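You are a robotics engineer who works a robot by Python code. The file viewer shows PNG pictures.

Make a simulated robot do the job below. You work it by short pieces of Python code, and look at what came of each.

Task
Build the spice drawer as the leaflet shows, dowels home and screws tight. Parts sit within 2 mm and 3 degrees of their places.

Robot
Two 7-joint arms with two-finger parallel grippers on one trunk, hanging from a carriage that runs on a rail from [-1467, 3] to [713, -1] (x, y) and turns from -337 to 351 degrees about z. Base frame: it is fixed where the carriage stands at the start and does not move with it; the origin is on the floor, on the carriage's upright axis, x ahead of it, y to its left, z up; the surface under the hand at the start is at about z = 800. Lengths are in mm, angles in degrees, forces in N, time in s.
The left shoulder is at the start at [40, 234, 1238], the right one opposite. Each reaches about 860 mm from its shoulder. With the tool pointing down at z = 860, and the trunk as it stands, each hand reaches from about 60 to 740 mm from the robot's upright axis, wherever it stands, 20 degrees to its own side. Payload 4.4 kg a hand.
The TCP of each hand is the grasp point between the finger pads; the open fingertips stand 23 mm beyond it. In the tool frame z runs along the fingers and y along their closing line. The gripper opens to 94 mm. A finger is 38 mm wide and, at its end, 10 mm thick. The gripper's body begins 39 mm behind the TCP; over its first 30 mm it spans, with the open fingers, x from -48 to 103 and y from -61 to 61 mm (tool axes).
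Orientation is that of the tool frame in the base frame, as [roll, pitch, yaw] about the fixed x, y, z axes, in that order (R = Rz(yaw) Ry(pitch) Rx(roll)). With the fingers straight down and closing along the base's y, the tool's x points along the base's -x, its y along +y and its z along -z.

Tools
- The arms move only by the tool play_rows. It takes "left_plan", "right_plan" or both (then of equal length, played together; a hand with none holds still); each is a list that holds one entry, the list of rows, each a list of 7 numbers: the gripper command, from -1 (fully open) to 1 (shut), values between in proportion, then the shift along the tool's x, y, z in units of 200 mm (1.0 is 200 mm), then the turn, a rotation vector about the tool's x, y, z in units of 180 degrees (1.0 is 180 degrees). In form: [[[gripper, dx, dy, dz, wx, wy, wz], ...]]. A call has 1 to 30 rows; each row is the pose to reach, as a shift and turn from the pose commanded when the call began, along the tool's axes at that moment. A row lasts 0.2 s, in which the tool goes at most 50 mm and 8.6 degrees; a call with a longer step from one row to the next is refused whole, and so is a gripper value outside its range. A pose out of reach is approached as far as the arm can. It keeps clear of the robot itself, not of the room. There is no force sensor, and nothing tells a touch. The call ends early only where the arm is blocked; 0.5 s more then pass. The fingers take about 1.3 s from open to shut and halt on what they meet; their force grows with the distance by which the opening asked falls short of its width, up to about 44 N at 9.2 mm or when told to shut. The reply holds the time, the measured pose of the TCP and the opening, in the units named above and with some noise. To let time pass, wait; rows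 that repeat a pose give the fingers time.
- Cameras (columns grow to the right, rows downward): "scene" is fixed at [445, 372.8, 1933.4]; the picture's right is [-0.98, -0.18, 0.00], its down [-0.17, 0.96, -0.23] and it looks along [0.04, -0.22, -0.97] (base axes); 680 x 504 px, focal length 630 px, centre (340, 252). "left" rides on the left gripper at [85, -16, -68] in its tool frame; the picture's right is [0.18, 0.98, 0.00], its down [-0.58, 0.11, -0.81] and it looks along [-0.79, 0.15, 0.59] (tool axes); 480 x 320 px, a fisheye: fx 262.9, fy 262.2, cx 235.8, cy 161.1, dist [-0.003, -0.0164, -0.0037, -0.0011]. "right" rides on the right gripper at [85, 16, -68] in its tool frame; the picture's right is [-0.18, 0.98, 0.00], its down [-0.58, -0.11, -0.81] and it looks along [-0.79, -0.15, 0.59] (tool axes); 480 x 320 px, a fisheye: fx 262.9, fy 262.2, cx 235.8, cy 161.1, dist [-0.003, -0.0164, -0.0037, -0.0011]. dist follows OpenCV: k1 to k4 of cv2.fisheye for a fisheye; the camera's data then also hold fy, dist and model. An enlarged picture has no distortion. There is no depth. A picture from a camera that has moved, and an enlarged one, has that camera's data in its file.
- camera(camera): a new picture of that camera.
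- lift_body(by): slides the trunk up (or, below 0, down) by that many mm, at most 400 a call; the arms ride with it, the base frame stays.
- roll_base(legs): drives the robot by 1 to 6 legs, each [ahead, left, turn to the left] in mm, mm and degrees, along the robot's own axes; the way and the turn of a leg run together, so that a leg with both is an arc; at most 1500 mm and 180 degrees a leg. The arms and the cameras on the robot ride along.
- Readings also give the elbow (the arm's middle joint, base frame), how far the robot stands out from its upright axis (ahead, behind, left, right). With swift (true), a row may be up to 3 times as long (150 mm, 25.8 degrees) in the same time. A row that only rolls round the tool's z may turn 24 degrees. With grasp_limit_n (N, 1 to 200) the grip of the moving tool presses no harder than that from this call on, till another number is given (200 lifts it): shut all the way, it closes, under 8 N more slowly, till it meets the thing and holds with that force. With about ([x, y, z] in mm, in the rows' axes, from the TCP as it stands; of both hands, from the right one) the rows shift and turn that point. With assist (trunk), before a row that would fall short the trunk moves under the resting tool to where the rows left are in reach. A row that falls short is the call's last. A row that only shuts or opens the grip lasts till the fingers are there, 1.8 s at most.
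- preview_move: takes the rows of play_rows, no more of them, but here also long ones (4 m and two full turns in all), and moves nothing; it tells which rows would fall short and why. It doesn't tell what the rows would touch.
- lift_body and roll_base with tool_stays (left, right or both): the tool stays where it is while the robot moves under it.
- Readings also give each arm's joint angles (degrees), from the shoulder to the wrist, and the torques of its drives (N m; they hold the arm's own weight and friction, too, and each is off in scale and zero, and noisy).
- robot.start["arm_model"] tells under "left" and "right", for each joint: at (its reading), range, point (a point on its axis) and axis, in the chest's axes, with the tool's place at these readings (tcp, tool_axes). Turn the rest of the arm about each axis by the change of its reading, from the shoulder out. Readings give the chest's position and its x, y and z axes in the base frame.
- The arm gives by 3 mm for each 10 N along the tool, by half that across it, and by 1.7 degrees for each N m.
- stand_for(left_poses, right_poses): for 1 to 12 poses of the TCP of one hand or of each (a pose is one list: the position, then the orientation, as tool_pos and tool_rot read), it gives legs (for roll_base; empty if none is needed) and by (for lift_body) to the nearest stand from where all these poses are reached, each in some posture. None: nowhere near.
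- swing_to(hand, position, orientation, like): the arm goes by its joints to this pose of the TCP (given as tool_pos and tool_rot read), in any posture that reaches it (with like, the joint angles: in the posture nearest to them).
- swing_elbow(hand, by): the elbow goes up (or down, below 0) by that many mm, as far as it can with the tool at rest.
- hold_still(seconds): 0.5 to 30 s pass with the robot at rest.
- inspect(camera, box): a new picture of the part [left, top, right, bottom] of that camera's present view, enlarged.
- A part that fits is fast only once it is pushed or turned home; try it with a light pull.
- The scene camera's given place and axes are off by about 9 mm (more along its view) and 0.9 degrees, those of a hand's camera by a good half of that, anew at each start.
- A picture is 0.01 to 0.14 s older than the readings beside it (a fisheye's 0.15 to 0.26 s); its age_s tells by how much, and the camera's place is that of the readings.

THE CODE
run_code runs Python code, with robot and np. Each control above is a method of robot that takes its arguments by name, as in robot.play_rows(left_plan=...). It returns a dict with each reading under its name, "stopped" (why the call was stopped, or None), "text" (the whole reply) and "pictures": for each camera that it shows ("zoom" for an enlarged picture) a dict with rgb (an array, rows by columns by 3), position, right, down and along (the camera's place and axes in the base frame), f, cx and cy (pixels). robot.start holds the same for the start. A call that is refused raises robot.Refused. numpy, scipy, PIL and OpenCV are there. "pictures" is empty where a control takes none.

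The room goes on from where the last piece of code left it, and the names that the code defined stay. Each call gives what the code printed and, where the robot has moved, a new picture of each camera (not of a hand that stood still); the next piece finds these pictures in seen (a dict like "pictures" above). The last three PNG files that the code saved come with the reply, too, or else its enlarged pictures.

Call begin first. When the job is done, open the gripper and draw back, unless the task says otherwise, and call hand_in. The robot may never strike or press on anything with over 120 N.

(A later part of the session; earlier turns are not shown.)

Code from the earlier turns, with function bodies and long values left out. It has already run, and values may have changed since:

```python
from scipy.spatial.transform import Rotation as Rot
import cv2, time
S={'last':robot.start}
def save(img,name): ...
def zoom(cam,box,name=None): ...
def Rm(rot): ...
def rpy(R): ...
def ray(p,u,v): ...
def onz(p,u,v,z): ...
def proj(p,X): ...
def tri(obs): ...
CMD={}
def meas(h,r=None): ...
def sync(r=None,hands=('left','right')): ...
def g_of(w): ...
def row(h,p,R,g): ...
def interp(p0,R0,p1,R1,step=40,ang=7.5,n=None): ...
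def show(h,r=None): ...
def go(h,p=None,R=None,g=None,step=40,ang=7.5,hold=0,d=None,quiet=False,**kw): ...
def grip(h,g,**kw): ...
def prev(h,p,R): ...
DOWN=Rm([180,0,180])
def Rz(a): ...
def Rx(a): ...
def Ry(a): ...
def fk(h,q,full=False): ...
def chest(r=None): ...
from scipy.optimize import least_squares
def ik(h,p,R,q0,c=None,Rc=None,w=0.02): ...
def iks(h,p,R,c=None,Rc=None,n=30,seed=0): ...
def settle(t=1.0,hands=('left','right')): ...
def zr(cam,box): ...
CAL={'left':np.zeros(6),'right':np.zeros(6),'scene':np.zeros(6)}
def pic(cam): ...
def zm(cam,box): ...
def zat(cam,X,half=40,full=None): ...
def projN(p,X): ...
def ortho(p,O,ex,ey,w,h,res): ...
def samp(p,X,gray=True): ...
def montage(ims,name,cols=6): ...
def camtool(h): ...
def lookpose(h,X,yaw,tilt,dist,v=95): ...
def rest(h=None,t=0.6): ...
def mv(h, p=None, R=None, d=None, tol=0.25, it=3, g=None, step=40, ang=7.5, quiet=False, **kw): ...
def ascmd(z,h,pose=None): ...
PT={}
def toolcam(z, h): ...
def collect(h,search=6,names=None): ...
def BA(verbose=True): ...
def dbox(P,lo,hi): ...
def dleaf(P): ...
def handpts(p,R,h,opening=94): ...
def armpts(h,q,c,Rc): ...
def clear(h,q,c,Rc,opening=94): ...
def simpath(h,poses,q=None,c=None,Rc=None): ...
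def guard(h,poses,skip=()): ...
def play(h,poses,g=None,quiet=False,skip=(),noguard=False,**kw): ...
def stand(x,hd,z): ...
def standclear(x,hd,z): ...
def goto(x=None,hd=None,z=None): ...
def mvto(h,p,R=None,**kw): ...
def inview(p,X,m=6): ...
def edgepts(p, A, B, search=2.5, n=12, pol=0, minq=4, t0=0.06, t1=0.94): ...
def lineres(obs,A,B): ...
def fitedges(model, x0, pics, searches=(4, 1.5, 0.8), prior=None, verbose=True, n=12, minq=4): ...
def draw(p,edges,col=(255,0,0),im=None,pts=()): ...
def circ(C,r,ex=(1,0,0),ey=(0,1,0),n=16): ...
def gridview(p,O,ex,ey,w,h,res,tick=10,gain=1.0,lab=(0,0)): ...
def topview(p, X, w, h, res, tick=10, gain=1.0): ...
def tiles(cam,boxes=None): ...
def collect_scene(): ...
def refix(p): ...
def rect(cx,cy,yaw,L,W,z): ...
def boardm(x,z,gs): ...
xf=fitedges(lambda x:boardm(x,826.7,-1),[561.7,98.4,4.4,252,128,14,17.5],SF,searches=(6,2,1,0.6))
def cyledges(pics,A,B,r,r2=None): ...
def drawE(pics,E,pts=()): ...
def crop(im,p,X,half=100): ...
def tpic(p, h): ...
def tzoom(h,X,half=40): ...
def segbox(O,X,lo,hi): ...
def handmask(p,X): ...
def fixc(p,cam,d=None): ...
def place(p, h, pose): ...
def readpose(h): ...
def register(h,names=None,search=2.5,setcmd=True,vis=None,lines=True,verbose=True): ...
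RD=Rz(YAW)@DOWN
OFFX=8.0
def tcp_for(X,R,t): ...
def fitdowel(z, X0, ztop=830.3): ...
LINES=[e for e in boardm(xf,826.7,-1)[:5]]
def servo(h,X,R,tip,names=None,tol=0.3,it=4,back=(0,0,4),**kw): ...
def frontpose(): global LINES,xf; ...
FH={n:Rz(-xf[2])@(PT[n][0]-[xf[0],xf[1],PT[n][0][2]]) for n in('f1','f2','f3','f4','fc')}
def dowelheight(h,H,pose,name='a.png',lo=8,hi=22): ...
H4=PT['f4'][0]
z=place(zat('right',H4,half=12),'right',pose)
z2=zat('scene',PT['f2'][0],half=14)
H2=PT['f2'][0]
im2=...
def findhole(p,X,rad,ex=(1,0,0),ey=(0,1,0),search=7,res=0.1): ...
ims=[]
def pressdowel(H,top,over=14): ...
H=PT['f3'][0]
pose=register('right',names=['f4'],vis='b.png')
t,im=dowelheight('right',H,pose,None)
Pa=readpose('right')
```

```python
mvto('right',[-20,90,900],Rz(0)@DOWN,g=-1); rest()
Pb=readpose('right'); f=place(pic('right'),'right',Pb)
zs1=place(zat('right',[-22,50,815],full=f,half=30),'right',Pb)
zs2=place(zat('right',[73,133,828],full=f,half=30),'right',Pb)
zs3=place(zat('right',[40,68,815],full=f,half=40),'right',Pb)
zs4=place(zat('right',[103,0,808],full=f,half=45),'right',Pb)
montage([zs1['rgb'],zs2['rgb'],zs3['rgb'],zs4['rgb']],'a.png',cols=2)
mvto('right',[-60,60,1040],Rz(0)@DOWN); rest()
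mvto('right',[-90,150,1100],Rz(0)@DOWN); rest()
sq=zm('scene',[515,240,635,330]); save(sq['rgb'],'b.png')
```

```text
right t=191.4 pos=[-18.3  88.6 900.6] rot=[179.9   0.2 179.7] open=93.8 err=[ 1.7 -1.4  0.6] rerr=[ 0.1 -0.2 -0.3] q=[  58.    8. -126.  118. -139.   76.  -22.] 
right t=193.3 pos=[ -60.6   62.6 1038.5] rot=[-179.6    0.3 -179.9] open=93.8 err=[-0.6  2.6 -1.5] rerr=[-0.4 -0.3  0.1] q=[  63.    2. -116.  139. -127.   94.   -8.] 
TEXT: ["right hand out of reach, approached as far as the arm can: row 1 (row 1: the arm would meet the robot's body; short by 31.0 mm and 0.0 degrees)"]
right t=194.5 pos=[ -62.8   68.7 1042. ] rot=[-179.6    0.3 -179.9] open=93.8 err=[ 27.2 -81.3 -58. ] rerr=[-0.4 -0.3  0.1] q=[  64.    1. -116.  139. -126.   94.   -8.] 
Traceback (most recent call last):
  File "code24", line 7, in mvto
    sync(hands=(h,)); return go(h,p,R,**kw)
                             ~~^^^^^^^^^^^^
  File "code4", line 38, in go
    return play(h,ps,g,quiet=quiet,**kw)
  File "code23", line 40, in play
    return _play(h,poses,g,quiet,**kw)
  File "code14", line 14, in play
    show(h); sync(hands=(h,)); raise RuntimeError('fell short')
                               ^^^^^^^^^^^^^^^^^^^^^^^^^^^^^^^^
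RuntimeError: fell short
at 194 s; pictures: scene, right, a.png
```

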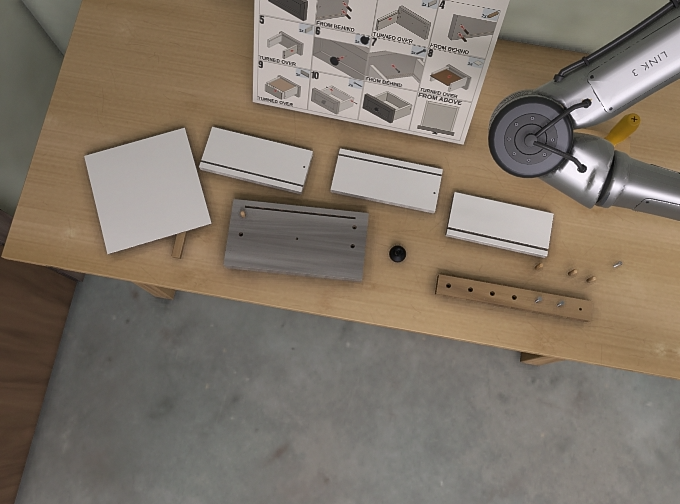

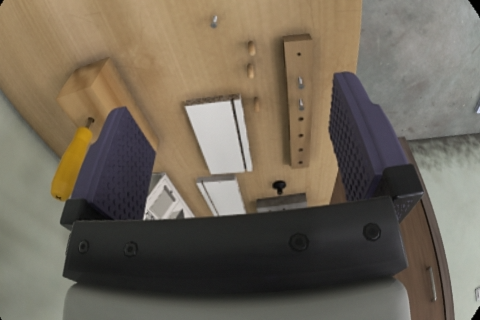

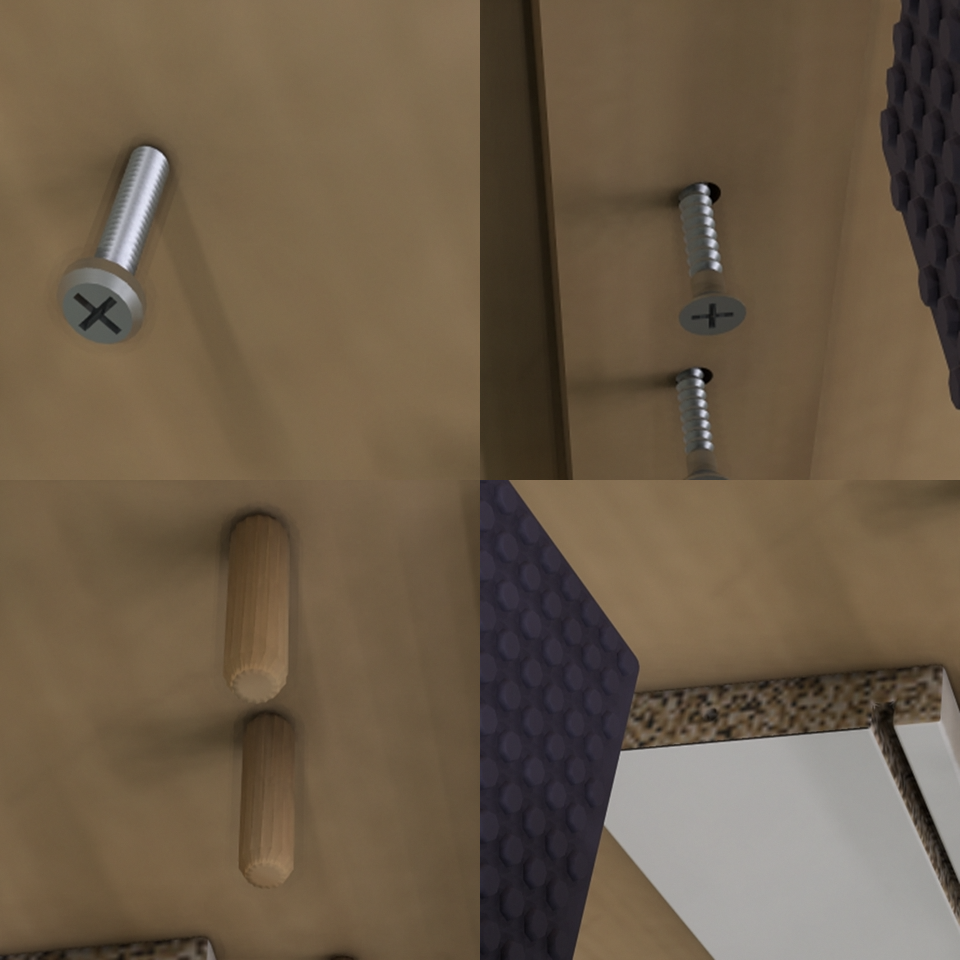

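```python
sq=zm('scene',[515,240,635,330])
KS,e=tri([(zs1,98,313),(sq,595,129)]); print('knob screw head',KS,e)
W1,e=tri([(zs2,232,315),(sq,269,352)]); print('wood screw 1',W1,e)
print('wood 2',onz(sq,143,329,W1[2]))
D4,e=tri([(zs3,255,208),(sq,448,213)]); print(D4,e)
D3,e=tri([(zs3,266,394),(sq,342,174)]); print(D3,e)
D2=onz(sq,150,140,830.3); print(D2)
SK=[zm('scene',[440,185,560,265])]
xk=fitedges(lambda x:boardm(x,815.2,1),[197,0,-2,190,85,10.5,14.5],SK,searches=(6,2,1,0.6))
x=fitedges(lambda x:cyledges([zs1,sq],[x[0],x[1],803],[x[0],x[1],820],x[2]),[KS[0],KS[1],2],[zs1,sq],searches=(1,0.6))
montage([draw(SK[0],boardm(xk,815.2,1)),draw(sq,[],pts=[D2,D3,D4,KS,W1])],'a.png')
R_=Rz(xk[2])
save(gridview(zs4,np.array([xk[0],xk[1],808])+R_@[-xk[3]/2,0,0],R_@[0,1,0],(0,0,-1),100,24,0.15,5,gain=1.5,lab=(0,-808)),'b.png')
```

```text
knob screw head [-27.69  38.22 830.01] [array([-3.7,  0.8]), array([-0.4,  1. ])]
wood screw 1 [ 72.88 131.91 838.79] [array([-0.7,  0.3]), array([0. , 0.3])]
wood 2 [113.07 131.62 838.79]
[ 17.81  74.84 831.79] [array([-0.5,  0.2]), array([-0. ,  0.2])]
[ 52.56  68.14 831.4 ] [array([-1.1,  0.4]), array([-0.1,  0.5])]
[114.59  67.58 830.3 ]
fit [193.18   0.51  -2.67 188.92  88.88  18.9   18.9 ] n [12, 12, 12, 12, 12, 12] med [0.01, 0.02, 0.0, 0.01, 0.01, 0.01]
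fit [-27.43  37.89   1.65] n [12, 12, 12, 12] med [0.07, 0.08, 0.17, 0.19]
at 194 s; pictures: a.png, b.png
```

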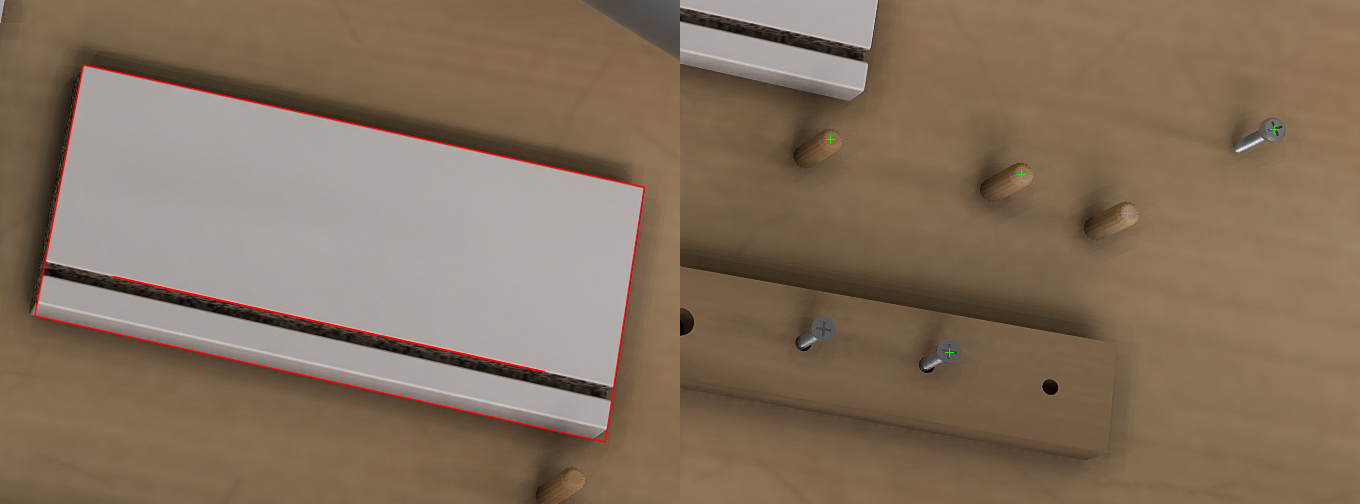

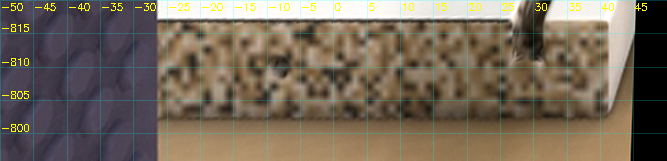

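```python
def discfit(z,C,r,ex=(1,0,0),ey=(0,1,0),search=2.0,arc=None,res=0.05):
    # centre of a disc in the plane through C, by contrast across its rim
    ex=np.array(ex,float);ey=np.array(ey,float); w=2*(search+r+1); im,a,b=ortho(z,C,ex,ey,w,w,res); f=cv2.GaussianBlur(im.astype(np.float32),(0,0),2)
    gx=cv2.Sobel(f,cv2.CV_32F,1,0); gy=cv2.Sobel(f,cv2.CV_32F,0,1)
    an=np.radians(np.linspace(*(arc or (0,355)),60)); n=int(search/res); c=len(a)//2; sco=np.zeros((2*n+1,2*n+1))
    for t in an:
        g=np.minimum(np.linalg.norm(gx*np.cos(t)+gy*np.sin(t),axis=-1),25); j=c+int(round(r*np.cos(t)/res)); i=c+int(round(r*np.sin(t)/res)); sco+=g[i-n:i+n+1,j-n:j+n+1]
    i,j=np.unravel_index(np.argmax(sco),sco.shape); return np.array(C,float)+ex*(j-n)*res+ey*(i-n)*res
def pickdowel(D,R):
    h='right'
    grip(h,g_of(24),quiet=True)
    mvto(h,tcp_for([D[0],D[1],830.3],R,[OFFX,0,11+18]),R,quiet=True); rest()
    for k in range(2):
        P=readpose(h); CMD[h]=P
        z=place(tzoom(h,[OFFX,0,40],45),h,P); C=discfit(z,[D[0],D[1],830.3],2.75,search=3); t=P[1].T@(C-P[0]); print('top in tool',t,'world',C)
        if k==0: go(h,tcp_for(C,R,[OFFX,-0.3,11+6]),R,step=10,quiet=True); rest(t=0.5)
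    go(h,tcp_for(C,R,[OFFX,-0.3,11]),R,step=10,quiet=True); rest(t=0.5)
    P=readpose(h); ztip=P[0][2]-800.2
    za=tpic(tzoom(h,[OFFX,0,26],36),h); top=discfit(za,[OFFX,0,ztip-30],2.75,search=2.5)
    grip(h,1.0,quiet=True); rest(t=0.5); P=readpose(h); ztip=(ztip+P[0][2]-800.2)/2
    go(h,d=[0,0,45],step=15,quiet=True); rest(h)
    zc=tpic(tzoom(h,[OFFX,0,26],36),h); top2=discfit(zc,[top[0],-0.3,ztip-30],2.75,search=1.5,arc=(-170,10))
    tip=np.array([top2[0],-0.3,ztip]); print('before',top,'after',top2,'TIP',tip)
    montage([draw(z,circ(C,2.75)),draw(za,circ(top,2.75)+circ(top+[0,0,30],2.75)),draw(zc,circ(tip,2.75)+circ(tip-[0,0,30],2.75))],'a.png')
    return tip
mvto('right',[100,70,950],RD)
TIP=pickdowel(D2,RD)
```

```text
right t=195.9 pos=[ 99.8  68.7 949.8] rot=[ 179.8   -0.2 -175.6] open=93.8 err=[-0.2 -1.3 -0.2] rerr=[0.18 0.21 0.03] q=[  71.   24. -124.  124. -131.   68.  -40.] 
top in tool [ 9.29  0.87 27.42] world [114.34  68.18 830.3 ]
top in tool [ 6.89 -0.9  18.26] world [114.64  68.63 830.3 ]
right t=204.1 pos=[121.5  67.7 886.3] rot=[-179.6   -0.4 -175.7] open=6.3 err=[-1.1  -1.84  0.  ] rerr=[-0.43  0.37 -0.07] q=[  67.   23. -127.  114. -133.   62.  -45.] 
before [ 8.75  0.05 11.11] after [ 8.6  -0.45 11.09] TIP [ 8.6  -0.3  41.09]
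at 204 s; pictures: scene, right, a.png
```

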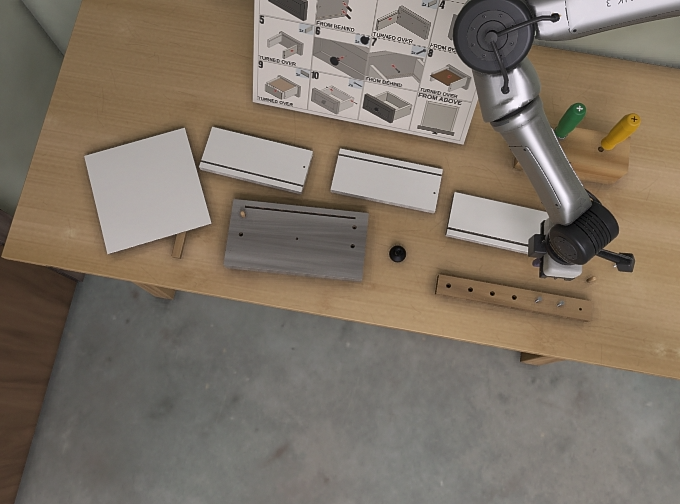

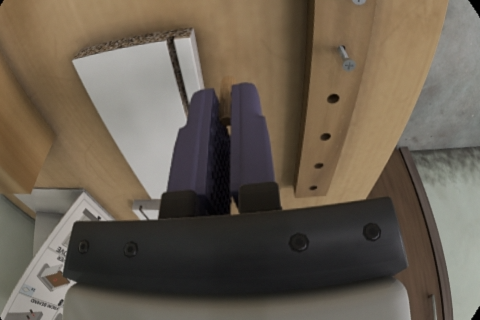

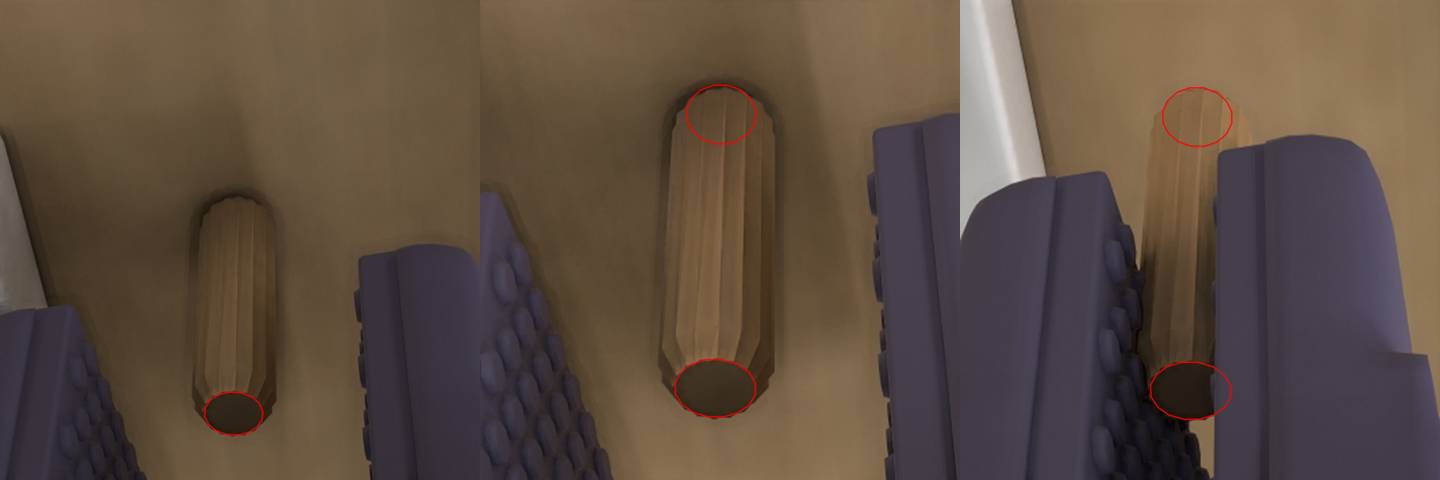

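```python
def hover_dowel(n,names):
    H=PT[n][0]
    mvto('right',tcp_for(H+[0,0,45],RD,TIP),RD,quiet=True); mvto('right',tcp_for(H+[0,0,15],RD,TIP),RD,quiet=True); rest()
    register('right',names=names+[n])
    pose=servo('right',H+[0,0,2.0],RD,TIP,names=names,tol=0.35,it=5)
    z=place(tzoom('right',[OFFX,0,41],30),'right',pose)
    save(draw(z,circ(H,4)+circ(pose[0]+pose[1]@TIP,2.75)),'b.png')
mvto('right',[200,130,980],RD,quiet=True)
goto(x=190,z=1370); frontpose()
hover_dowel('f4',[])
```

```text
stand [193.7, 1.1, 30.4] [189.6, 0.1, 1373.0]
fit [559.54  97.54   4.11] n [6, 12, 14, 12, 4] med [0.01, 0.04, 0.01, 0.03, 0.01]
reg ['f4'] 37 pos [671.11 110.46 883.09] rpy [-179.5     0.06 -175.45] corr [ 0.39  0.74 -0.23] sd [0.14 0.11 0.12] vs cmd [0.82 1.33 0.31]
servo err [ 0.38 -0.44  0.3 ] rot [ 0.11  0.02 -0.34]
servo err [-0.2   0.35  0.87] rot [ 0.08 -0.07  0.19]
servo err [-0.93  0.01  0.56] rot [ 0.12 -0.11  0.19]
servo err [ 0.2  -0.27 -0.62] rot [ 0.03  0.46 -0.28]
at 218 s; pictures: scene, right, left, b.png
```

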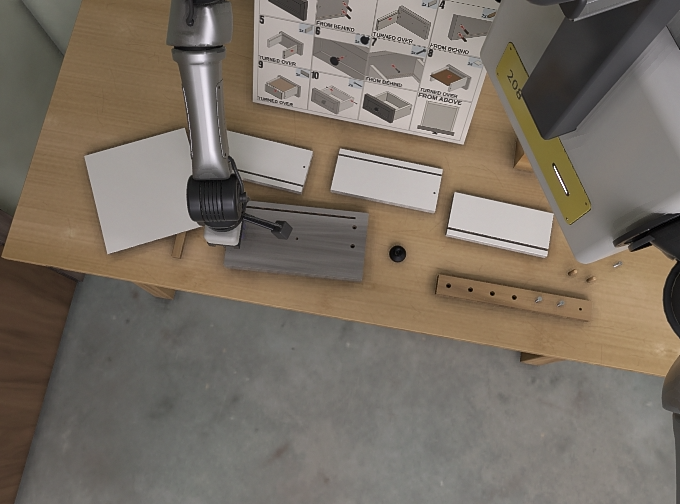

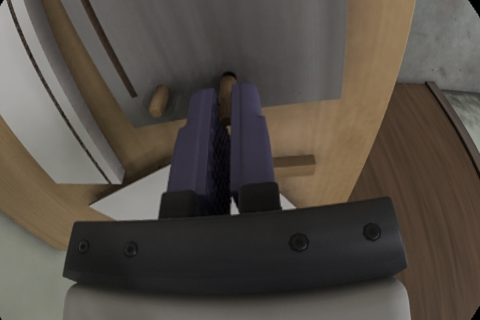

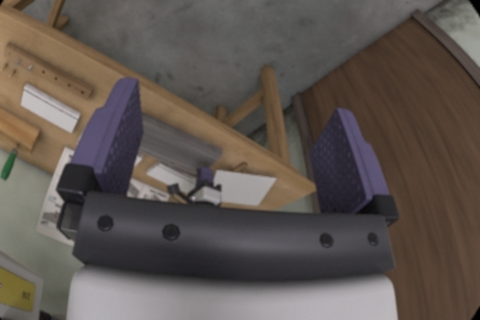

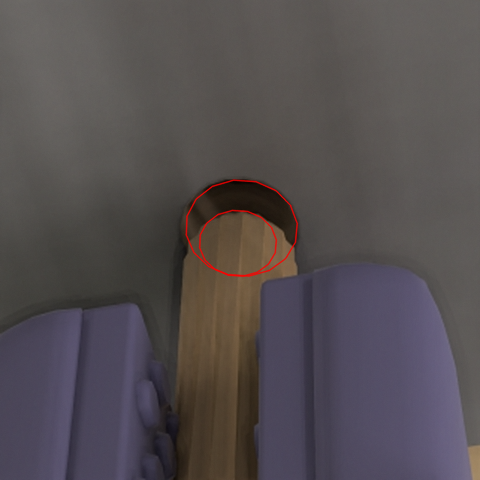

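```python
def feed_dowel(n,names):
    H=PT[n][0]; ims=[]
    for k,zt in enumerate((-1.8,-5,-10,-15,-20)):
        p0,R0=CMD['right']; cur=p0+R0@TIP-H
        d=np.array([0,0,zt-cur[2]])
        if k in(0,1): d[:2]=-(cur[:2] if k==0 else e[:2]*0.7)
        go('right',d=d,step=2.0,quiet=True); rest(t=0.5)
        pose=register('right',names=names,setcmd=False,verbose=False); e=pose[0]+pose[1]@TIP-H
        print('cmd',zt,'true',e)
        z=place(tzoom('right',[OFFX,0,28],36),'right',pose)
        ims.append(cv2.resize(draw(z,circ(H,4)+circ(pose[0]+pose[1]@(TIP-[0,0,30]),2.75)),(260,260),interpolation=cv2.INTER_AREA))
        if k==1 and e[2]>-2.5: break
    montage(ims,'a.png'); return e
def finish_dowel(n,names):
    lag=meas('right')[0][2]-CMD['right'][0][2]
    go('right',d=[0,0,max(lag,0)],step=4,quiet=True); grip('right',g_of(26),quiet=True); go('right',d=[0,0,25],step=12,quiet=True); rest()
    frontpose(); H=PT[n][0]; pose=register('right',names=names); t,im0=dowelheight('right',H,pose,None,hi=30); print('stands out',t)
    if t<24:
        pressdowel(H,t); frontpose(); H=PT[n][0]; pose=register('right',names=names); t,im=dowelheight('right',H,pose,None); print('stands out',t)
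        montage([im0,im],'b.png')
    else: save(im0,'b.png')
e=feed_dowel('f4',[])
if e[2]<-8: finish_dowel('f4',[])
```

```text
cmd -1.8 true [ 0.65  0.45 -2.38]
cmd -5 true [ 0.07 -0.27 -4.56]
cmd -10 true [ 1.61 -0.16 -8.02]
cmd -15 true [  1.18  -0.19 -12.72]
cmd -20 true [  1.51  -0.16 -16.64]
fit [556.58  97.72   4.34] n [14, 5, 14, 12, 15] med [0.02, 0.06, 0.01, 0.02, 0.01]
reg [] 41 pos [669.31 110.38 875.59] rpy [-179.9    -0.39 -175.98] corr [ 1.34  0.57 -1.03] sd [0.18 0.12 0.12] vs cmd [-0.86  1.63 -0.71]
stands out 20.899999999999956
press: tip height 17.5 lag [ 2.07 -0.16 10.6 ] [10.87, -0.23, 1.15, -2.01, -0.62, -0.67, -0.07]
fit [556.35  97.62   4.32] n [14, 4, 15, 12, 15] med [0.02, 0.05, 0.01, 0.01, 0.01]
reg [] 44 pos [665.84 108.82 876.36] rpy [ 179.96    0.2  -175.86] corr [ 0.59  0.28 -0.39] sd [0.17 0.12 0.11] vs cmd [-0.88 -0.56  0.66]
stands out 18.29999999999996
at 235 s; pictures: scene, right, a.png, b.png
```

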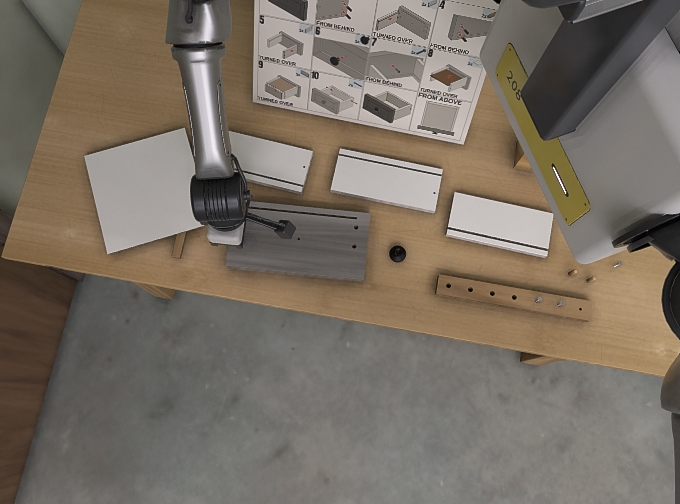

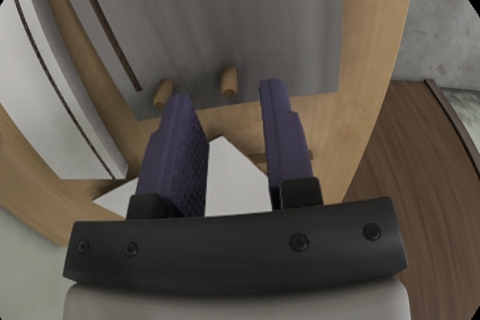

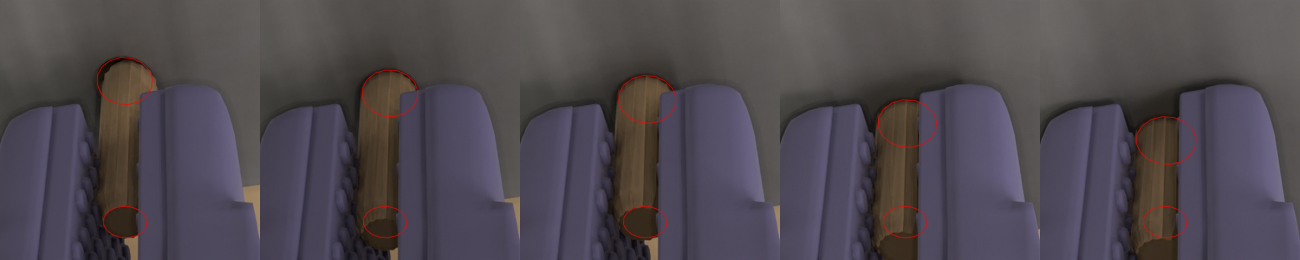

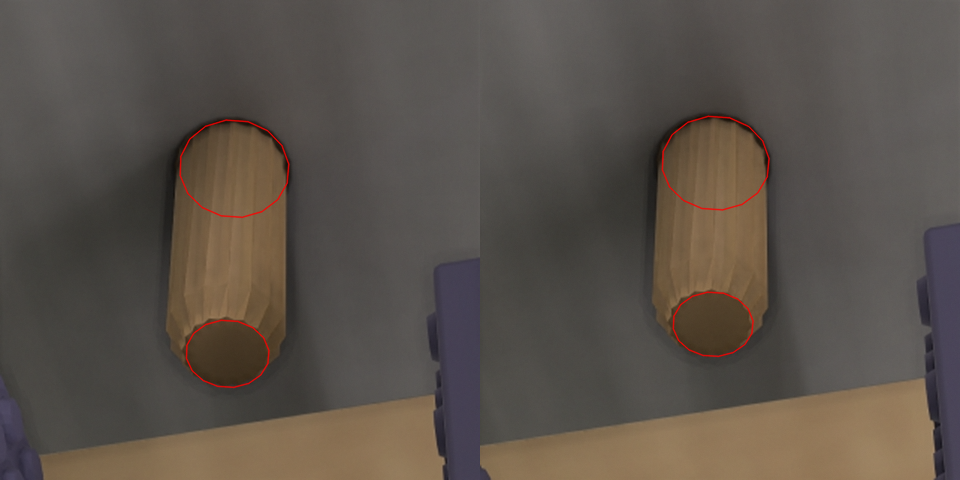

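```python
for n in('f3','f4'): PT.pop(n)
def fp(l,z=826.7): return np.array([xf[0],xf[1],z])+Rz(xf[2])@np.array([l[0],l[1],0.])
def frontpose(searches=(4,1.5,0.6)):
    global xf,LINES
    f=pic('scene'); Ps=[zat('scene',fp([a,0]),half=56,full=f) for a in (-75,75)]
    x=fitedges(lambda x:boardm([x[0],x[1],x[2],252.2,125.58,14.52,14.52],826.7,-1)[:5],xf[:3],Ps,searches=searches,minq=10)
    xf=np.r_[x,xf[3:]]; LINES=boardm(xf,826.7,-1)[:5]
    for n,l in FH.items():
        if n in PT: PT[n][0]=fp(l)
    return x
mvto('right',[650,60,1000],RD,quiet=True)
mvto('right',[720,-90,1160],RD)
goto(x=150,hd=15,z=1380)
print(S['last']['text'])
frontpose()
VL=[]
def collect2(h,search=5):
    P=readpose(h); f=place(pic(h),h,P); obs={}; ims=[]
    for n,(X,rad) in PT.items():
        d=X-f['position']; L=np.linalg.norm(d)
        if L>450 or -d[2]/L<0.45: continue
        ring=X+(rad+search*0.7)*np.array([[1,0,0],[-1,0,0],[0,1,0],[0,-1,0],[0,0,0]])
        if not(inview(f,ring,14).all() and handmask(f,ring).all()): continue
        z=place(zat(h,X,full=f),h,P); Y,s,r_,vis=findhole(z,X,rad,search=search); cv2.putText(vis,f'{n} {s:.2f} {r_:.1f}',(2,10),0,0.35,(255,255,0),1); ims.append(vis)
        if s>0.36:
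            dd=Y-z['position']; dd=np.array([dd@z['right'],dd@z['down'],dd@z['along']]); obs[n]=(X.copy(),dd/np.linalg.norm(dd))
    VL.append(dict(h=h,pose=P,obs=obs)); return ims
def calib(h):
    V=[v for v in VL if v['h']==h and v['obs']]; t,Rc=camtool(h)
    def res(x):
        out=[x[:6]/np.array([4,4,4,.6,.6,.6])]
        for v,e in zip(V,x[6:].reshape(-1,6)):
            R=Rot.from_rotvec(np.radians(e[3:])).as_matrix()@v['pose'][1]; P=v['pose'][0]+e[:3]+R@(t+Rc@x[:3]); Rr=R@Rc@Rot.from_rotvec(np.radians(x[3:6])).as_matrix()
            for X,o in v['obs'].values(): out.append(np.cross(Rr@o,X-P)/0.15)
            out.append(e/np.array([.5,.5,.5,.1,.1,.1]))
        return np.concatenate(out)
    so=least_squares(res,np.r_[CAL[h],np.zeros(6*len(V))],loss='soft_l1',f_scale=2); CAL[h]=so.x[:6]
    print(h,CAL[h],'+-',np.sqrt(np.diag(np.linalg.inv(so.jac.T@so.jac)))[:6],'rms',np.sqrt((so.fun**2).mean()),[len(v['obs']) for v in V])
ims=[]
mvto('left',[470,300,1100],Rz(-90)@DOWN)
for X,yaw,tilt,dist in [([480,80,820],-90,15,280),([480,60,820],-45,10,240)]:
    p,R=lookpose('left',X,yaw,tilt,dist); mvto('left',p,R); rest(t=0.8); ims+=collect2('left',7)
calib('left'); montage(ims,'a.png',cols=9)
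```

```text
Traceback (most recent call last):
  File "code24", line 7, in mvto
    sync(hands=(h,)); return go(h,p,R,**kw)
                             ~~^^^^^^^^^^^^
  File "code4", line 38, in go
    return play(h,ps,g,quiet=quiet,**kw)
  File "code23", line 39, in play
    if not noguard: guard(h,poses,skip)
                    ~~~~~^^^^^^^^^^^^^^
  File "code23", line 36, in guard
    if bad: raise RuntimeError(f'GUARD {bad} q={np.round(q)}')
            ^^^^^^^^^^^^^^^^^^^^^^^^^^^^^^^^^^^^^^^^^^^^^^^^^^
RuntimeError: GUARD ['arm-wall -59'] q=[ 110.   69. -122.  123.  -91.   75. -102.]
at 236 s; pictures: scene, right
```

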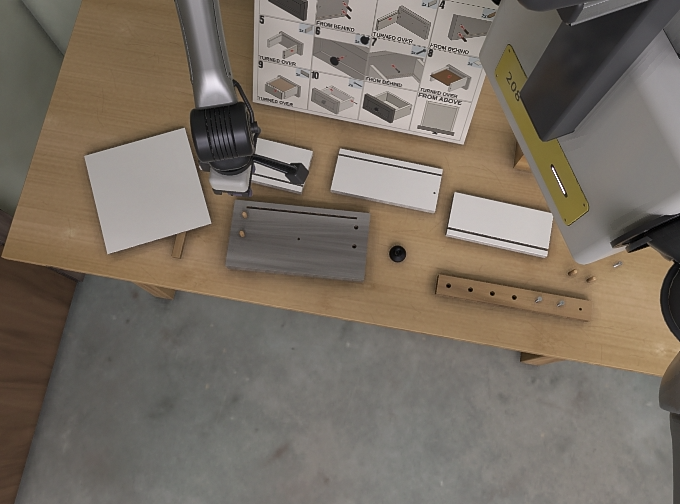

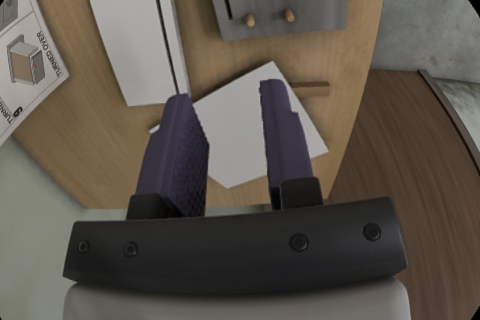

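```python
def path(poses,step=60,ang=15):
    out=[poses[0]]
    for a,b in zip(poses[:-1],poses[1:]): out+=interp(a[0],a[1],b[0],b[1],step,ang)
    return out
QN={'left':np.array([65,20,-100,100,100,-75,0.]),'right':np.array([72,20,-115,105,-115,68,0.])}
def evalstand(h,poses,st,q0=None):
    c,Rc=stand(*st); best=None
    for q7 in ([-120,0,120] if q0 is None else [None]):
        q=QN[h].copy() if q0 is None else np.array(q0,float)
        if q7 is not None: q[6]=q7
        q,e=ik(h,poses[0][0],poses[0][1],q,c,Rc)
        if e>1: continue
        qs=q.copy(); q,e,m,j,w=simpath(h,path(poses),q,c,Rc); cl=min(v[0] for v in w.values())
        if e>1: continue
        s=min(m,cl/4,25)
        if best is None or s>best[0]: best=(round(s,1),round(m),round(cl),np.round(qs),np.round(q),round(j))
    return best
def search(h,poses,xs,hds,zs,top=6,q0=None):
    out=[]
    for x in xs:
        for hd in hds:
            for z in zs:
                b=evalstand(h,poses,(x,hd,z),q0)
                if b: out.append(((x,hd,z),)+b)
    out.sort(key=lambda t:-t[1])
    for o in out[:top]: print(o)
    return out
# side frames: columns u (to the dowel end), v (to the grooved edge), w (inner face); origin at the board's centre
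def Tm(p,R): T=np.eye(4); T[:3,:3]=R; T[:3,3]=p; return T
def pr(T): return T[:3,3].copy(),T[:3,:3].copy()
TA=Tm([667.5,-45.6,807.7],Rz(-4.08))
RpA=Rz(-4.08)@Ry(-45)@Rz(180)@DOWN
ppA=TA[:3,3]+TA[:3,:3]@[-22,0,0]; ppA[2]=800.2+1.5+29.7
GA=np.linalg.inv(Tm(ppA,RpA))@TA
def sideT(which,gap):
    s=1 if which=='A' else -1
    R=Rz(xf[2])@np.array([[0,0,-1.],[0,-1,0],[-1,0,0]]).T if which=='A' else Rz(xf[2])@np.array([[0,0,-1.],[0,1,0],[1,0,0]]).T
    return Tm(fp([s*102.65,-62.8+42.5],826.7+100+gap),R)
tA=pr(sideT('A',22)@np.linalg.inv(GA)); print(ppA,rpy(RpA),tA[0],rpy(tA[1]))
up=np.array([0,0,1.])
def rollz(R,a): return R@Rz(a)
for sg in(1,-1):
    mid=np.array([620,60,1020.])
    P=[(ppA+60*up,RpA),(ppA,RpA),(ppA+120*up,RpA),(mid,rollz(RpA,sg*60)),(mid,rollz(RpA,sg*120)),(mid,tA[1]),tA]
    print(sg); search('left',P,[100,200,300],[0,15,30],[1250,1350],top=5)
```

```text
[645.56 -44.03 831.4 ] [180.   -45.    -4.08] [636.6   83.33 970.7 ] [ 180.     45.   -175.68]
1
-1
((100, 0, 1350), np.float64(22.0), 25, 88, array([  63.,    6., -111.,   77.,   15.,  -63.,  -77.]), array([ 25.,  17., -48., 102.,  -7., -79.,  55.]), 12)
((200, 0, 1350), np.float64(18.2), 18, 88, array([  60.,    8., -116.,   94.,   10.,  -78.,  -68.]), array([ 16.,  22., -54., 118., -13., -87.,  61.]), 11)
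((100, 0, 1250), np.float64(16.5), 17, 88, array([  87.,    2., -128.,   92.,   32.,  -64.,  -62.]), array([ 54.,  29., -75., 112.,  16., -90.,  78.]), 9)
((200, 15, 1350), np.float64(15.7), 16, 88, array([  59.,   -5., -116.,   84.,   10.,  -70.,  -77.]), array([ 15.,   6., -53., 108., -15., -79.,  44.]), 11)
((300, 15, 1350), np.float64(14.0), 14, 88, array([  56.,   -3., -121.,   98.,    5.,  -84.,  -71.]), array([  7.,  14., -60., 122., -21., -85.,  50.]), 11)
at 236 s; pictures: none, as the robot has not moved
```

```python
def chestpose(l,Rl=DOWN):
    c,Rc=chest(); return c+Rc@np.array(l,float),Rc@Rl
p,R=chestpose([600,-30,-120]); mvto('right',[700,200,1100],Rz(20)@DOWN,quiet=True); mvto('right',p,R); print(S['last']['right_elbow'])
goto(x=160,hd=10,z=1350)
print(S['last']['right_elbow'],S['last']['stands out'],S['last']['left_tool_pos'],S['last']['left_tool_rot'],S['last']['left_joint angles'])
frontpose()
ims=[]
mvto('left',[500,280,1080],Rz(-90)@DOWN)
for X,yaw,tilt,dist in [([480,80,820],-90,15,280),([480,60,820],-45,10,240)]:
    p,R=lookpose('left',X,yaw,tilt,dist); mvto('left',p,R); rest(t=0.8); ims+=collect2('left',7)
calib('left'); montage(ims,'a.png',cols=9)
```

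```text
right t=238.9 pos=[ 724.3  279.1 1247.2] rot=[-179.8    0.  -149.8] open=30.0 err=[ 2.8   0.32 -1.1 ] rerr=[-0.18 -0.1  -0.28] q=[ 102.   13. -104.   73.  -76.   83. -122.] 
[685.1, -43.4, 1439.3]
stand [158.3, -4.3, 10.3] [157.8, -1.5, 1354.0]
[609.7, -216.5, 1420.6] [655.0, 94.0, 649.0, 366.0] [537.9, 453.0, 1180.1] [-179.9, 0.2, 100.4] [59.2, 67.2, -54.0, 113.3, 82.4, -100.9, -48.0]
fit [556.39  97.62   4.33] n [15, 12, 15, 12, 15] med [0.03, 0.08, 0.03, 0.04, 0.01]
left t=245.8 pos=[ 500.9  280.1 1080.2] rot=[179.8  -0.1  90. ] open=93.9 err=[0.9 0.1 0.2] rerr=[ 0.1 -0.2 -0. ] q=[ 50.  51. -64. 128.  67. -99. -31.] 
left t=247.4 pos=[462.9 127.9 986.1] rot=[-180.   -14.9   90.2] open=93.9 err=[-0.55  0.25 -0.7 ] rerr=[-0.1 -0.   0.2] q=[  62.   23. -100.  121.   57. -102.    1.] 
Traceback (most recent call last):
  File "code50", line 11, in <module>
    p,R=lookpose('left',X,yaw,tilt,dist); mvto('left',p,R); rest(t=0.8); ims+=collect2('left',7)
                                                                              ^^^^^^^^
NameError: name 'collect2' is not defined
at 248 s; pictures: scene, right, left, 893_zoom.png, 894_zoom.png
```

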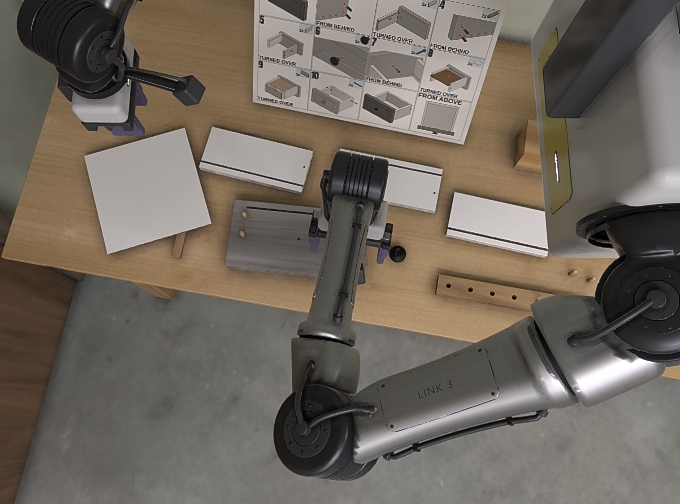

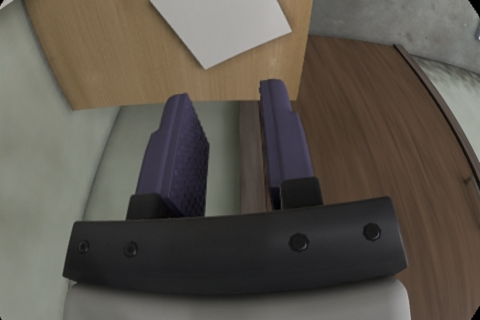

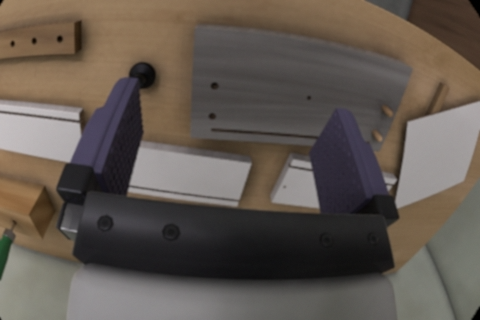

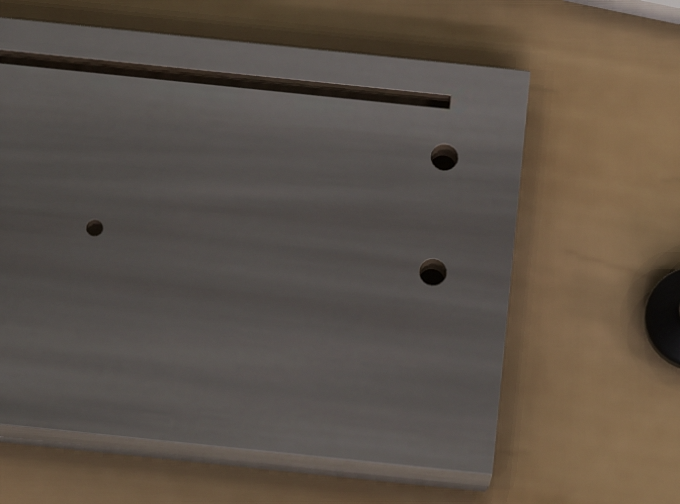

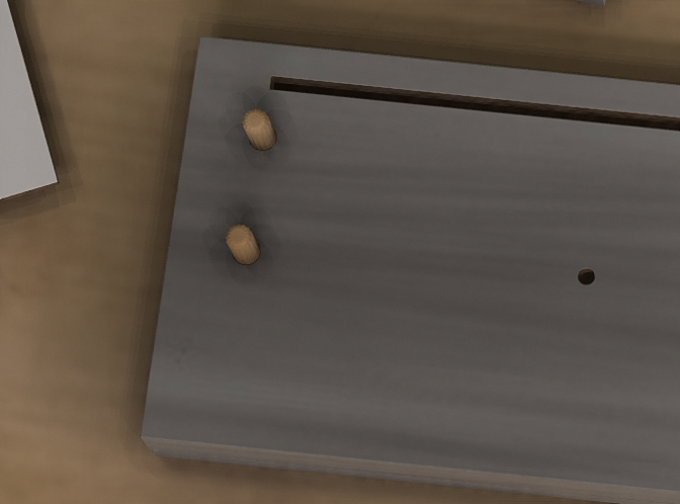

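```python
VL=[]
def collect2(h,search=5):
    P=readpose(h); f=place(pic(h),h,P); obs={}; ims=[]
    for n,(X,rad) in PT.items():
        d=X-f['position']; L=np.linalg.norm(d)
        if L>450 or -d[2]/L<0.45: continue
        ring=X+(rad+search*0.7)*np.array([[1,0,0],[-1,0,0],[0,1,0],[0,-1,0],[0,0,0]])
        if not(inview(f,ring,14).all() and handmask(f,ring).all()): continue
        z=place(zat(h,X,full=f),h,P); Y,s,r_,vis=findhole(z,X,rad,search=search); cv2.putText(vis,f'{n} {s:.2f} {r_:.1f}',(2,10),0,0.35,(255,255,0),1); ims.append(vis)
        if s>0.25:
            dd=Y-z['position']; dd=np.array([dd@z['right'],dd@z['down'],dd@z['along']]); obs[n]=(X.copy(),dd/np.linalg.norm(dd))
    VL.append(dict(h=h,pose=P,obs=obs)); return ims
def calib(h):
    V=[v for v in VL if v['h']==h and v['obs']]; t,Rc=camtool(h)
    def res(x):
        out=[x[:6]/np.array([4,4,4,.6,.6,.6])]
        for v,e in zip(V,x[6:].reshape(-1,6)):
            R=Rot.from_rotvec(np.radians(e[3:])).as_matrix()@v['pose'][1]; P=v['pose'][0]+e[:3]+R@(t+Rc@x[:3]); Rr=R@Rc@Rot.from_rotvec(np.radians(x[3:6])).as_matrix()
            for X,o in v['obs'].values(): out.append(np.cross(Rr@o,X-P)/0.15)
            out.append(e/np.array([.5,.5,.5,.1,.1,.1]))
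        return np.concatenate(out)
    so=least_squares(res,np.r_[CAL[h],np.zeros(6*len(V))],loss='soft_l1',f_scale=2); CAL[h]=so.x[:6]
    print(h,CAL[h],'+-',np.sqrt(np.diag(np.linalg.inv(so.jac.T@so.jac)))[:6],'rms',np.sqrt((so.fun**2).mean()),[len(v['obs']) for v in V])
ims=collect2('left',8); calib('left')
for X,yaw,tilt,dist in [([480,60,820],-45,10,240),([490,70,820],0,10,200),([430,90,820],-130,0,220),([480,70,820],-90,0,180)]:
    p,R=lookpose('left',X,yaw,tilt,dist); mvto('left',p,R); rest(t=0.8); ims+=collect2('left',4)
calib('left'); montage(ims,'a.png',cols=9)
```

```text
left [-0. -0.  0.  0. -0.  0.] +- [2.11 2.36 1.94 0.42 0.38 0.35] rms 13.70395878796146 [6]
left t=250.1 pos=[439.7  79.2 947. ] rot=[-179.8  -10.1  134.7] open=93.9 err=[-1.57 -2.7  -0.19] rerr=[-0.07  0.21 -0.27] q=[  49.   20.  -91.  116.   55. -100.   40.] 
left t=252.7 pos=[467.6  64.3 911.7] rot=[ 179.9   -9.9 -179.7] open=93.9 err=[ 1.35  1.55 -0.67] rerr=[ 0.1  -0.1   0.28] q=[ 39.  18. -80. 106.  51. -98.  73.] 
left t=257.4 pos=[456.  135.8 921.7] rot=[179.7   0.   50.1] open=93.9 err=[-0.01 -0.09 -0.63] rerr=[-0.19 -0.23  0.1 ] q=[  62.   30. -108.  119.   52.  -76.  -42.] 
left t=259.9 pos=[475.6  98.  892.7] rot=[-179.5   -0.2   89.6] open=93.9 err=[0.53 1.01 1.34] rerr=[ 0.2  0.5 -0.4] q=[  53.   24. -100.  109.   50.  -80.   -8.] 
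left [-0. -0.  0.  0. -0.  0.] +- [1.05 1.2  1.18 0.27 0.22 0.19] rms 12.33135007533674 [6, 4, 3, 3, 4]
at 261 s; pictures: scene, left, a.png
```

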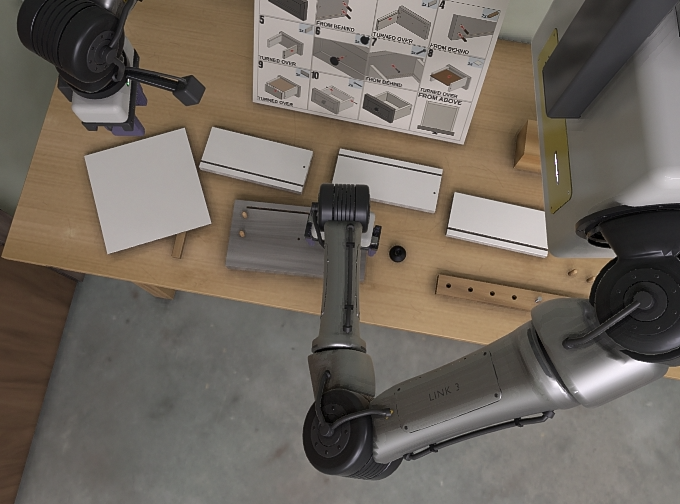

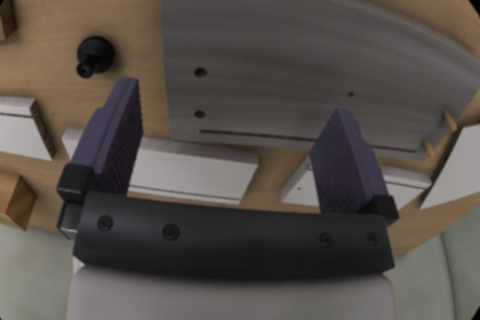

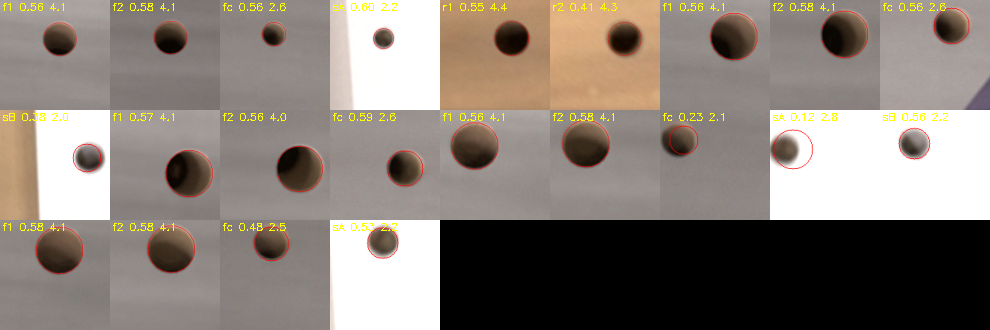

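```python
VL[1]['obs'].pop('sB',None)
CAL['left']=np.zeros(6); calib('left')
ims=collect2('left',3)
VL.pop(-2)
for X,yaw,tilt,dist in [([420,90,820],-160,0,250),([520,40,820],-100,20,260),([540,30,820],-30,0,240)]:
    p,R=lookpose('left',X,yaw,tilt,dist); mvto('left',p,R); rest(t=0.8); ims+=collect2('left',3)
calib('left'); montage(ims,'a.png',cols=9)
```

```text
left [-0.26 -0.84 -5.95  0.34  0.16 -0.08] +- [0.43 0.4  0.3  0.08 0.08 0.08] rms 0.4146177574594412 [6, 3, 3, 3, 4]
left t=263.1 pos=[478.6 125.9 944.7] rot=[180.   -0.2  19.9] open=93.9 err=[-3.21 -0.5  -0.86] rerr=[ 0.07 -0.19 -0.1 ] q=[  70.   26. -112.  117.   58.  -73.  -70.] 
left t=266.2 pos=[513.5  68.4 971.5] rot=[179.8 -19.9  80. ] open=93.9 err=[ 2.9  -0.2  -0.01] rerr=[-0.13 -0.17 -0.07] q=[  65.   11. -102.  107.   58. -102.  -10.] 
left t=269.5 pos=[477.5  50.9 938.8] rot=[180.   -0.2 150.4] open=93.9 err=[-0.85 -0.95  0.99] rerr=[0.1  0.17 0.4 ] q=[ 45.  18. -86. 111.  46. -95.  50.] 
left [-0.1  -0.56 -6.1   0.35  0.19 -0.09] +- [0.33 0.31 0.23 0.06 0.06 0.05] rms 0.41515086196332157 [6, 3, 3, 3, 4, 6, 4, 2]
at 270 s; pictures: scene, left, a.png
```

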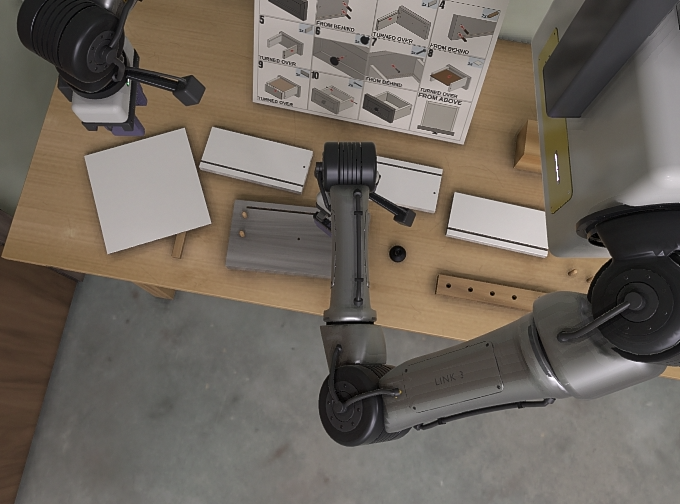

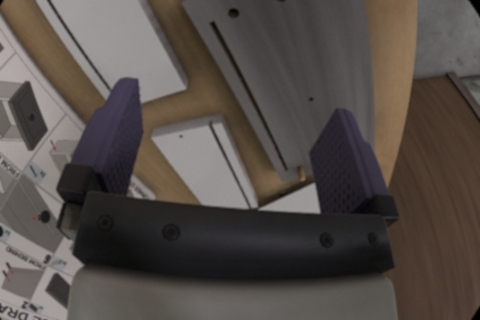

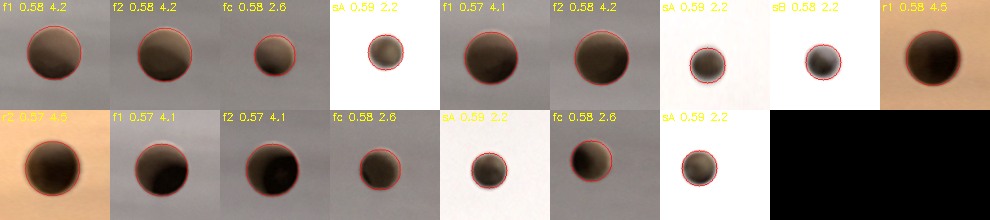

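```python
mvto('left',[540,30,1000],Rz(-110)@DOWN,quiet=True)
mvto('left',[560,0,1000],Rz(-184)@DOWN,quiet=True)
mvto('left',ppA+[0,0,60],RpA); rest(); print(S['last']['left_elbow'])
def sideedges(T,face=1,L=200.3,W=85.15,TH=15):
    def X(u,v,w): return T[:3,3]+T[:3,:3]@np.array([u,v,w])
    w=face*TH/2
    E=[(X(-L/2,-W/2,w),X(L/2,-W/2,w),0),(X(-L/2,W/2,w),X(L/2,W/2,w),0),(X(L/2,-W/2,w),X(L/2,W/2,w),0),(X(-L/2,-W/2,w),X(-L/2,W/2,w),0)]
    if face==1: E+=[(X(-L/2,W/2-g,w),X(L/2,W/2-g,w),0) for g in (10.6,14.5)]
    return E
L0=list(LINES); LINES=sideedges(TA)+L0
pose=register('left',names=['sA','fc'])
save(draw(place(pic('left'),'left',pose),LINES),'a.png')
```

```text
left t=277.3 pos=[646.  -44.6 892.4] rot=[179.8 -45.1  -3.8] open=93.9 err=[ 0.44 -0.57  1.  ] rerr=[-0.15 -0.09  0.14] q=[  62.   -3. -116.   80.   14.  -66.  -76.] 
[483.1, 248.1, 1163.2]
reg [] 83 pos [646.97 -43.1  893.72] rpy [179.95 -45.55  -3.96] corr [ 1.05  0.79 -0.02] sd [0.23 0.11 0.18] vs cmd [1.41 0.94 2.32]
at 278 s; pictures: scene, left, a.png
```

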